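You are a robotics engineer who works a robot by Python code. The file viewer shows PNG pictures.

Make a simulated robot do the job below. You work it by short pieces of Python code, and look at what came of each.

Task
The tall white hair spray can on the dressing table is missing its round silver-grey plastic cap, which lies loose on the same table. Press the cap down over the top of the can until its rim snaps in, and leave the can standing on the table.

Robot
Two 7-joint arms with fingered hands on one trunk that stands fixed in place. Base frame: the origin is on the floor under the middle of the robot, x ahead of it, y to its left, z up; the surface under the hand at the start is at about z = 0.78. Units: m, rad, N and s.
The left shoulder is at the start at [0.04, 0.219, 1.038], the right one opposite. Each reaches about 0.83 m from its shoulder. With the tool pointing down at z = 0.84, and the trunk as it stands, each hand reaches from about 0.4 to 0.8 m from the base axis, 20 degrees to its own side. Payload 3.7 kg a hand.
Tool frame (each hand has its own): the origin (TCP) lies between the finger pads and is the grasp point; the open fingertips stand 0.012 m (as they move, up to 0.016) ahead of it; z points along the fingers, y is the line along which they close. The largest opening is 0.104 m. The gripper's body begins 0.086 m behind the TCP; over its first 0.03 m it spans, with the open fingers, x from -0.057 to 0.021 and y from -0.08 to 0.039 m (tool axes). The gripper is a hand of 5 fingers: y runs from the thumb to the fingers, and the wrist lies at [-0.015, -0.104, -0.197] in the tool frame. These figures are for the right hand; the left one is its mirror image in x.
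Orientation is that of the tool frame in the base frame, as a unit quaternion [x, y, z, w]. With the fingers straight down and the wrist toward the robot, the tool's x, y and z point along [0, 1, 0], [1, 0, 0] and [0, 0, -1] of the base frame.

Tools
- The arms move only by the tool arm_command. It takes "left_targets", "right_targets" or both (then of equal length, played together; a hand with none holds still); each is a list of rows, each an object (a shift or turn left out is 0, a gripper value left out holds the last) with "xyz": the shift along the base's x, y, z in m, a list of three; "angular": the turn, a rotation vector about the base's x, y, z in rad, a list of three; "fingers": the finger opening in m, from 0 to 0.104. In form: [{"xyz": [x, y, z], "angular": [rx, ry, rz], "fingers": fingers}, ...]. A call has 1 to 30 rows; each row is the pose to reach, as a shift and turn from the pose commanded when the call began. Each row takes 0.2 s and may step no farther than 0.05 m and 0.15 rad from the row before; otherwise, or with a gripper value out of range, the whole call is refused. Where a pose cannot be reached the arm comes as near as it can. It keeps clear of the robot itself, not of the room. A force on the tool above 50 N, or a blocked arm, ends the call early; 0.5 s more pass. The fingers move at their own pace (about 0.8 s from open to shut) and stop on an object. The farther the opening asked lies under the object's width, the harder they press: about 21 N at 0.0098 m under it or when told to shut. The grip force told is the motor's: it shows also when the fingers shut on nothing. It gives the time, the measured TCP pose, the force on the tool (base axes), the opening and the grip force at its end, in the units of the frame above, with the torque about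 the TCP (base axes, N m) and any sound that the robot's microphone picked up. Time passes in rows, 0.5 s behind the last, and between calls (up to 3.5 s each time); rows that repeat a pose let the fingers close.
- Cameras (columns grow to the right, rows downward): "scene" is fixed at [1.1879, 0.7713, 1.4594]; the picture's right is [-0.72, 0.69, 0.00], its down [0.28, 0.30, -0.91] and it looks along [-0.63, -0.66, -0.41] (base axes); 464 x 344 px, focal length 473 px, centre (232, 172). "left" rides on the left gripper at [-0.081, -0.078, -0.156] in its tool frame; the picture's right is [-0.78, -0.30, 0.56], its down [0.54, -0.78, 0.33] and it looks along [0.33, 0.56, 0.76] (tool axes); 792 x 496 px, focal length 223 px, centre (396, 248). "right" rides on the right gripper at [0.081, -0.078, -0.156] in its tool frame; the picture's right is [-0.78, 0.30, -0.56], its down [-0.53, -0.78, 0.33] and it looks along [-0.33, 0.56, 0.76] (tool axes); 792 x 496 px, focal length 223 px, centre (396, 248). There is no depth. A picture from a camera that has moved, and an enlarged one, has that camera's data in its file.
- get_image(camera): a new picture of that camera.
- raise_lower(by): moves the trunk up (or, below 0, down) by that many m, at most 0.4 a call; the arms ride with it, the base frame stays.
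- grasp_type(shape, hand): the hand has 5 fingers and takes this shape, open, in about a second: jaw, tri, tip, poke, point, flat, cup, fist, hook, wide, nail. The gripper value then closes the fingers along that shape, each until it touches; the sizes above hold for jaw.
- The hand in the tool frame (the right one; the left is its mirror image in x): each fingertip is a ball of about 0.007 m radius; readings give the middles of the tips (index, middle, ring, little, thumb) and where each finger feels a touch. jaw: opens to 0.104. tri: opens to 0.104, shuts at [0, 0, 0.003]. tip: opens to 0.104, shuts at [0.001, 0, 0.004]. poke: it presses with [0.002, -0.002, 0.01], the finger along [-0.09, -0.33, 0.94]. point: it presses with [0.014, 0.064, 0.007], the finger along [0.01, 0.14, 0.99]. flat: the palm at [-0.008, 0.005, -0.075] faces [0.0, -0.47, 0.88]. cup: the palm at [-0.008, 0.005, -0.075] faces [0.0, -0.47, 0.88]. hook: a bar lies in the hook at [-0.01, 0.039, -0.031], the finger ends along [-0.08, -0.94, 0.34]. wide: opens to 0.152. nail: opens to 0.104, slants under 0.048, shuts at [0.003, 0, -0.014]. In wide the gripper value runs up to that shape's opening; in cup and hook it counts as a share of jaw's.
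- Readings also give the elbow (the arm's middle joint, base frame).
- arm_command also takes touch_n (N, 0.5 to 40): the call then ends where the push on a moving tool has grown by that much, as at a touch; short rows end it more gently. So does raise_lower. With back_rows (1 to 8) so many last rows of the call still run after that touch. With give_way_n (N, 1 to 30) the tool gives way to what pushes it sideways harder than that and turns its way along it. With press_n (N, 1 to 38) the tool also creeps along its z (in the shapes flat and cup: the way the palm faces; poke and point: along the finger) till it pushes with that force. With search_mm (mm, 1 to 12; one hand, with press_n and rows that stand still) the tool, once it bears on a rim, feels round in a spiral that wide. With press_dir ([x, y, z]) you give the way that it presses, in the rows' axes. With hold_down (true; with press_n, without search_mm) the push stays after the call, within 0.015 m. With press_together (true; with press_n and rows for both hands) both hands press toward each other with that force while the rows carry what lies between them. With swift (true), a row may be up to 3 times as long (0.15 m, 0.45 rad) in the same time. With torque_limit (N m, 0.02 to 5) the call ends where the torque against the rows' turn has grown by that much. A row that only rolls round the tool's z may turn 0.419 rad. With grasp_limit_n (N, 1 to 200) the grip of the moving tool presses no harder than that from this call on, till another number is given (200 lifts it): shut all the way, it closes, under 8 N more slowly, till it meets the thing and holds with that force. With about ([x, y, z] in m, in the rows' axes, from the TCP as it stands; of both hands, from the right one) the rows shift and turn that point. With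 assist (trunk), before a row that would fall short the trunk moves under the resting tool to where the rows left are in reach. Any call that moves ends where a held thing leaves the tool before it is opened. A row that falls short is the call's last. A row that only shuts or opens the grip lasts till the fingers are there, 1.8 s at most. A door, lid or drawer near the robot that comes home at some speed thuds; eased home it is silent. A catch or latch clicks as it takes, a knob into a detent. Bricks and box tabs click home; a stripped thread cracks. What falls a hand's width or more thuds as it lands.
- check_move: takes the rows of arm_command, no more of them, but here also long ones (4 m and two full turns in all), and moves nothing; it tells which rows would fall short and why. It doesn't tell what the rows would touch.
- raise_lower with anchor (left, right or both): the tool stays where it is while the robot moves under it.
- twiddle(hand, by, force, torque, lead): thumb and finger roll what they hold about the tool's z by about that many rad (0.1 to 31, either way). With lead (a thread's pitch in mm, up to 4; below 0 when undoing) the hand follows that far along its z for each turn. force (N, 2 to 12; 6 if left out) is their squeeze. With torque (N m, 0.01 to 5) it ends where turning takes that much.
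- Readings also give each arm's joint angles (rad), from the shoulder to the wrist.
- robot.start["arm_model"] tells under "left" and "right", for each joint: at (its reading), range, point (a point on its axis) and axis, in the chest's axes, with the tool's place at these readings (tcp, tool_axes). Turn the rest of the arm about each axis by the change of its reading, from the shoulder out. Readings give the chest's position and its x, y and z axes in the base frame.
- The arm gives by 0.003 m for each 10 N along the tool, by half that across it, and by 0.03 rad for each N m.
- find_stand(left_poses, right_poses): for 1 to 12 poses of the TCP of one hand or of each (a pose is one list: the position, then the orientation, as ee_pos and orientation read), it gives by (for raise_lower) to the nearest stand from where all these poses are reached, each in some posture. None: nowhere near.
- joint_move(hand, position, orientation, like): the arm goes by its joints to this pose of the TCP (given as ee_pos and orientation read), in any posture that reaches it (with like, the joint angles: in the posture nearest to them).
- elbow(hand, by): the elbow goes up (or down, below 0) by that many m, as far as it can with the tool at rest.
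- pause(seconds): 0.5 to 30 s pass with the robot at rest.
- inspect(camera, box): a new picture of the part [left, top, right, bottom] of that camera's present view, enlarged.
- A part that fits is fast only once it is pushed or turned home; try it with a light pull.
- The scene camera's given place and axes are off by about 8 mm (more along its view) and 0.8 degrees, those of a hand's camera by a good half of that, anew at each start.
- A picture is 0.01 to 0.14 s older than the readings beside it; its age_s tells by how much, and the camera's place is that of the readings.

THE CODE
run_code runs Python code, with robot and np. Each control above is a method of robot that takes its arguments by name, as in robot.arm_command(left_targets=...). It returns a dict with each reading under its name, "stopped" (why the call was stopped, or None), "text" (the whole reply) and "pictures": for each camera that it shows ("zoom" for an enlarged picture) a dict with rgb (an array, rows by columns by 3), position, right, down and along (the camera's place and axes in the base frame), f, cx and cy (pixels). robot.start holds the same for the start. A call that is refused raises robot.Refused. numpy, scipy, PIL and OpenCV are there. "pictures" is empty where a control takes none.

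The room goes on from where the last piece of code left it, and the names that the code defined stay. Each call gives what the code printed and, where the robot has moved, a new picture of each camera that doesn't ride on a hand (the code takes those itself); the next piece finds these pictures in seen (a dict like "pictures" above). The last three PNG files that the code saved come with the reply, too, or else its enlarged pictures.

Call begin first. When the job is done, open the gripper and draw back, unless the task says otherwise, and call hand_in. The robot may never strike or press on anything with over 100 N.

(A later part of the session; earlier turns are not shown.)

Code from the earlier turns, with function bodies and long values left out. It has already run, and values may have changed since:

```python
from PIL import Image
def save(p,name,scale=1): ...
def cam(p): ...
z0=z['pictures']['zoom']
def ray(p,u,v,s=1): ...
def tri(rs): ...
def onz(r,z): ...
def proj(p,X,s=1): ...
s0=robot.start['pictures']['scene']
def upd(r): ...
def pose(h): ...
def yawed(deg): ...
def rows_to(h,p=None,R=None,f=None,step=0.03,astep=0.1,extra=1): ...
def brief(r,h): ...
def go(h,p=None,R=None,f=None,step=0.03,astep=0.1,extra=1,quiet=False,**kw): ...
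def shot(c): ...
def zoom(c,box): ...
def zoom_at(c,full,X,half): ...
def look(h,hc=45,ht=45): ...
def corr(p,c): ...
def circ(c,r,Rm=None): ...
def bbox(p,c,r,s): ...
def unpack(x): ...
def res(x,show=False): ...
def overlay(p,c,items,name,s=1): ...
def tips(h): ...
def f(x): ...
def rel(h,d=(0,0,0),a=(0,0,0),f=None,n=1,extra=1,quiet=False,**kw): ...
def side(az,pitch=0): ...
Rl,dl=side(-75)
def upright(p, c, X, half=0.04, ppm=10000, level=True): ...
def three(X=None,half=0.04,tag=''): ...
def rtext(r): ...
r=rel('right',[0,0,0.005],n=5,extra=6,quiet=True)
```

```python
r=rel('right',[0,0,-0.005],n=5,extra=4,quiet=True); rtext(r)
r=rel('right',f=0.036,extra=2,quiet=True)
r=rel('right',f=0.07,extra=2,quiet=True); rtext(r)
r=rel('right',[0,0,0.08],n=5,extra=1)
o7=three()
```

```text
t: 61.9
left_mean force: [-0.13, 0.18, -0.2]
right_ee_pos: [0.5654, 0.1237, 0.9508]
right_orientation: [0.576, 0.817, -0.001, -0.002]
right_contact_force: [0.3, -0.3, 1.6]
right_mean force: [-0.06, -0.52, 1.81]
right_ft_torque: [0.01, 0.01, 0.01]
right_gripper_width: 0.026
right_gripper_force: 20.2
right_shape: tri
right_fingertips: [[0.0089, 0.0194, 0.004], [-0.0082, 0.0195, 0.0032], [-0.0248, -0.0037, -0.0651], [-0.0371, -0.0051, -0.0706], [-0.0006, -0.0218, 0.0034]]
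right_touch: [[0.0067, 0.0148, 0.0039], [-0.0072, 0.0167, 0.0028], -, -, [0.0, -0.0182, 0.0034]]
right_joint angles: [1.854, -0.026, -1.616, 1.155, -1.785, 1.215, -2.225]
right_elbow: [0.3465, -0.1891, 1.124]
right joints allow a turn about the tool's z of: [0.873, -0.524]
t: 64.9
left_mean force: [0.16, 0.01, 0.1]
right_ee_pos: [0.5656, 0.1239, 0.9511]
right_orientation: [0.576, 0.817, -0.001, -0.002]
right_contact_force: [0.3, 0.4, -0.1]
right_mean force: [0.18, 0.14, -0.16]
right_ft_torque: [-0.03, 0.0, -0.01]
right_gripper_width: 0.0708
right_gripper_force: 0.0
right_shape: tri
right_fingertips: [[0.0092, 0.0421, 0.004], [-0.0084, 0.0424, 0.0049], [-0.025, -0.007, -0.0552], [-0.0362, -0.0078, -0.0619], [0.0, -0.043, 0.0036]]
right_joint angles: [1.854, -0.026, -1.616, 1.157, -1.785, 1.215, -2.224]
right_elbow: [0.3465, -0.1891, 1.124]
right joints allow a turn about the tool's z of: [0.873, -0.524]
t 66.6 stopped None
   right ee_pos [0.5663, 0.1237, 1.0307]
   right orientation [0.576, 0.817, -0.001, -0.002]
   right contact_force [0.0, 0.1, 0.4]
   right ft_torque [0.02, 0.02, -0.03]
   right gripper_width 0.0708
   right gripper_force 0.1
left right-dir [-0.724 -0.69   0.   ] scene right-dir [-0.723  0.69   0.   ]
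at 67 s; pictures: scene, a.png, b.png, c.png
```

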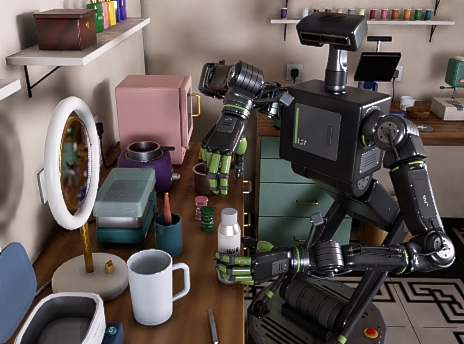

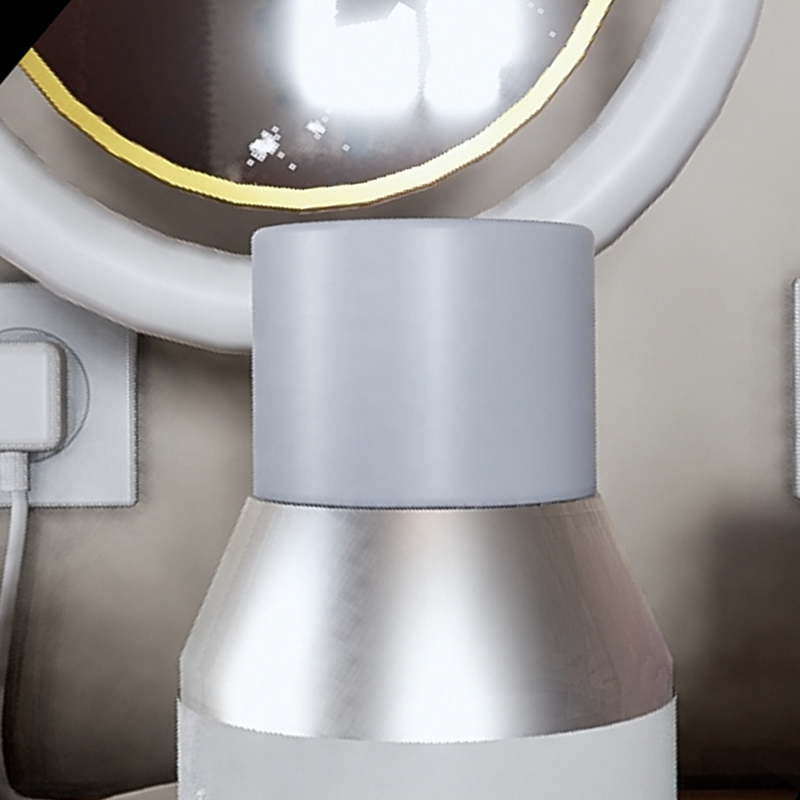

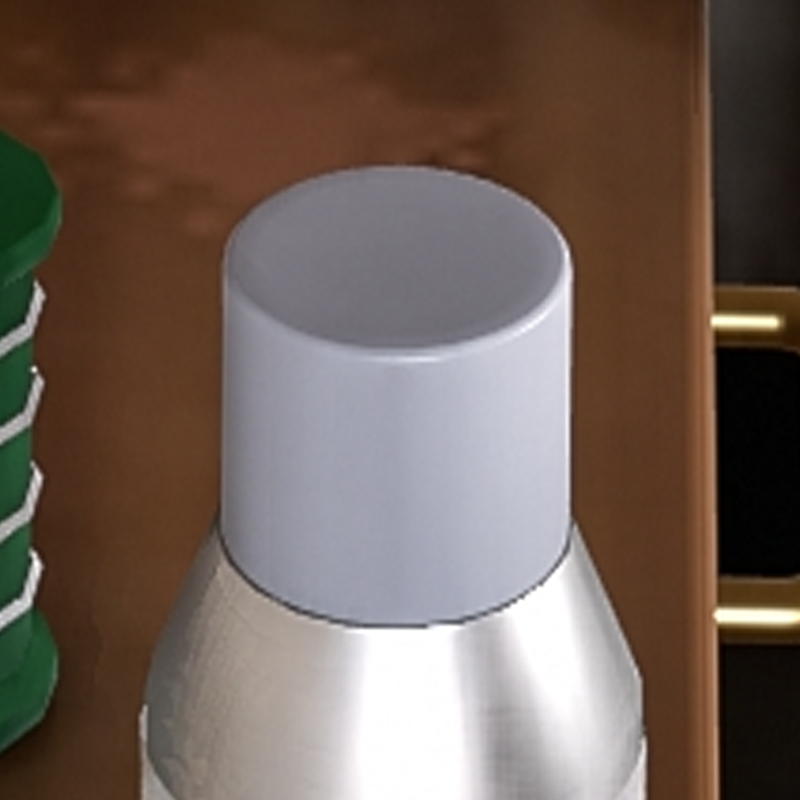

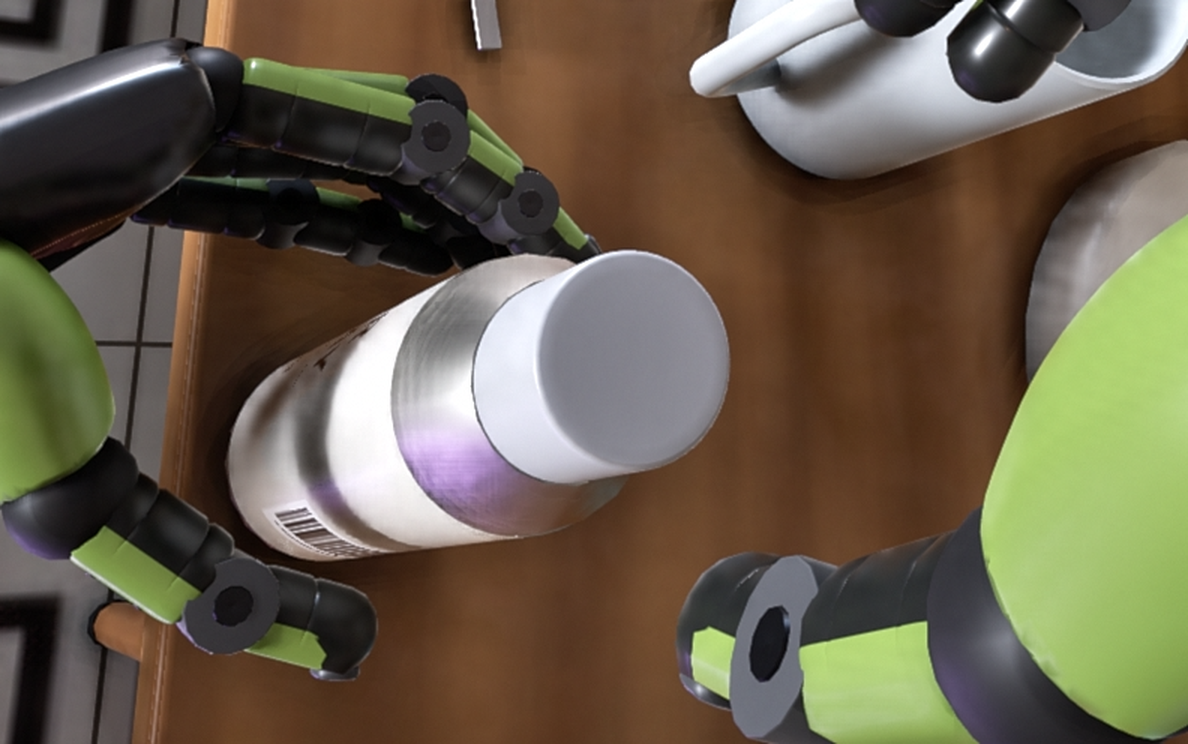

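```python
r=rel('left',f=0.104,extra=2,quiet=True); print(r['left_gripper_width'])
r=rel('left',-0.13*dl,n=8,extra=1,touch_n=4)
r=go('left',[0.50,0.30,1.0],Rl,extra=1)
r=go('right',[0.55,0.03,1.10],yawed(15),f=0.104,extra=0,quiet=True)
r=go('right',[0.53,-0.12,1.13],yawed(5),f=0.104,extra=2)
robot.pause(seconds=1.5)
s1=shot('scene')
Image.fromarray(np.hstack([np.asarray(s0['rgb']),np.asarray(s1['rgb'])]).astype(np.uint8)).resize((1856,688),Image.LANCZOS).save('a.png')
z1=zoom('scene',[170,190,270,300])
Image.fromarray(np.hstack([np.asarray(z0['rgb']),np.asarray(z1['rgb'])]).astype(np.uint8)).resize((1392,516),Image.LANCZOS).save('b.png')
save(shot('right'),'c.png',1.5)
```

```text
0.1018
t 73.3 stopped None
   left ee_pos [0.531, 0.2486, 0.8644]
   left orientation [0.432, 0.563, -0.428, 0.559]
   left contact_force [-0.5, -0.2, -0.7]
   left ft_torque [0.02, 0.0, -0.03]
   left gripper_width 0.1018
   left gripper_force 0.0
t 75.0 stopped None
   left ee_pos [0.5019, 0.2976, 1.0001]
   left orientation [0.432, 0.559, -0.429, 0.563]
   left contact_force [0.5, 1.0, -0.2]
   left ft_torque [0.03, 0.0, 0.01]
   left gripper_width 0.1018
   left gripper_force 0.1
t 78.3 stopped None
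   right ee_pos [0.5296, -0.1207, 1.1293]
   right orientation [0.674, 0.739, 0.0, 0.001]
   right contact_force [-0.2, -0.3, 0.4]
   right ft_torque [0.04, 0.01, 0.02]
   right gripper_width 0.0974
   right gripper_force 0.0
at 82 s; pictures: scene, a.png, b.png, c.png
```

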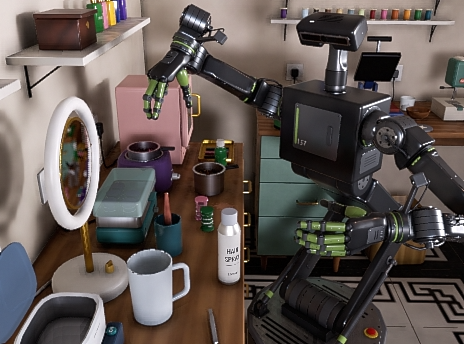

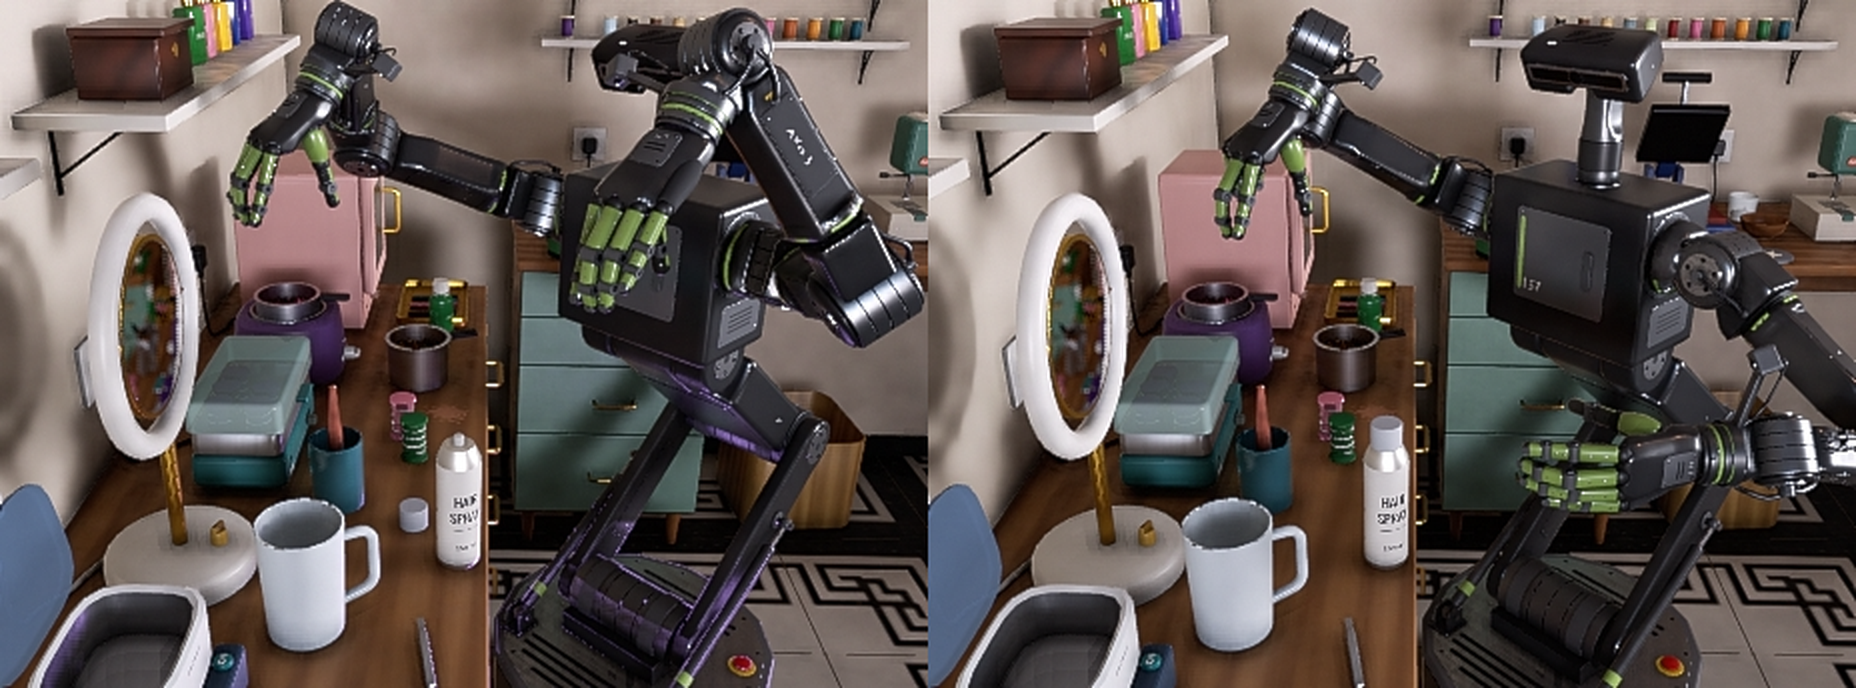

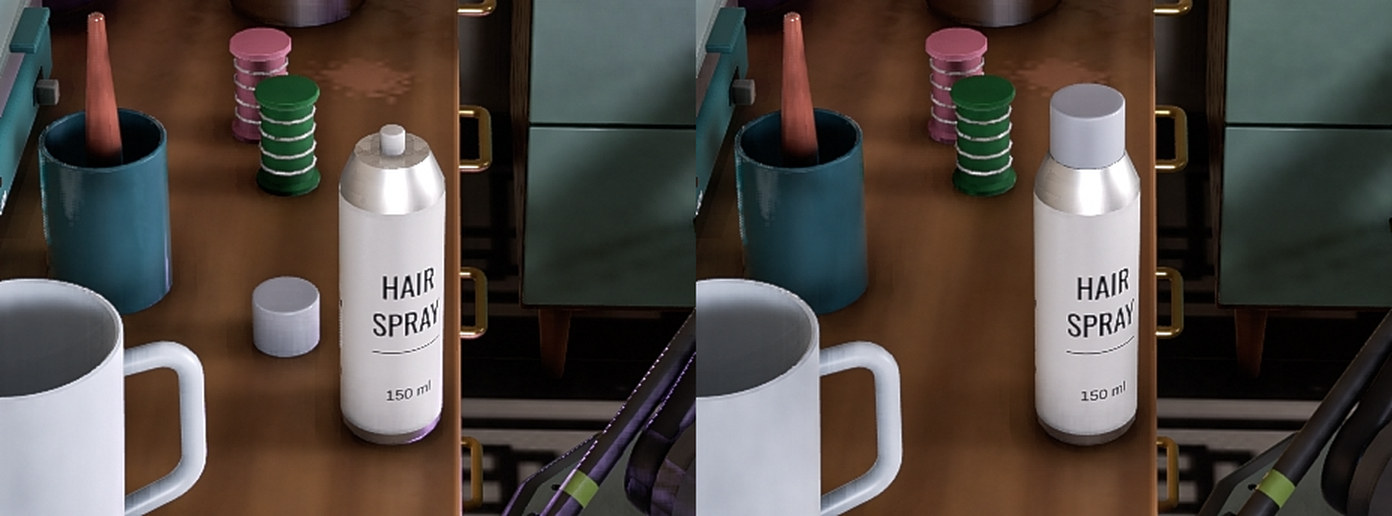

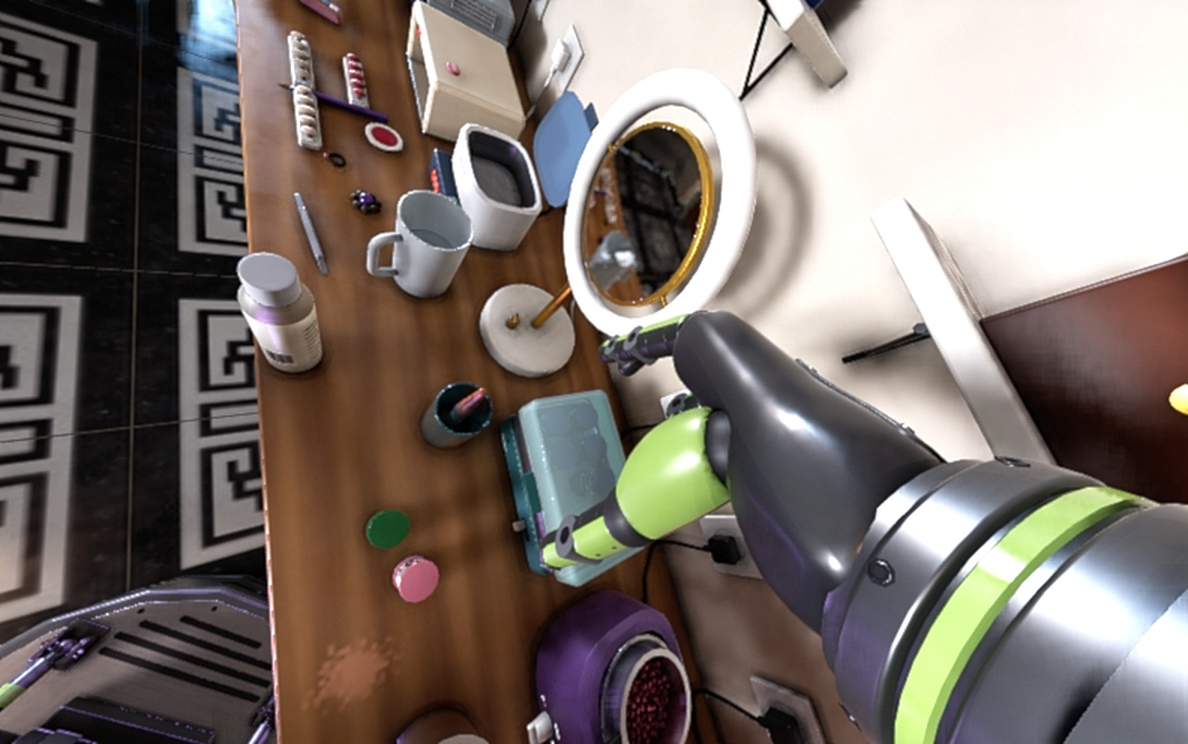

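Request:
hand_in()

```text
Handed in.
```

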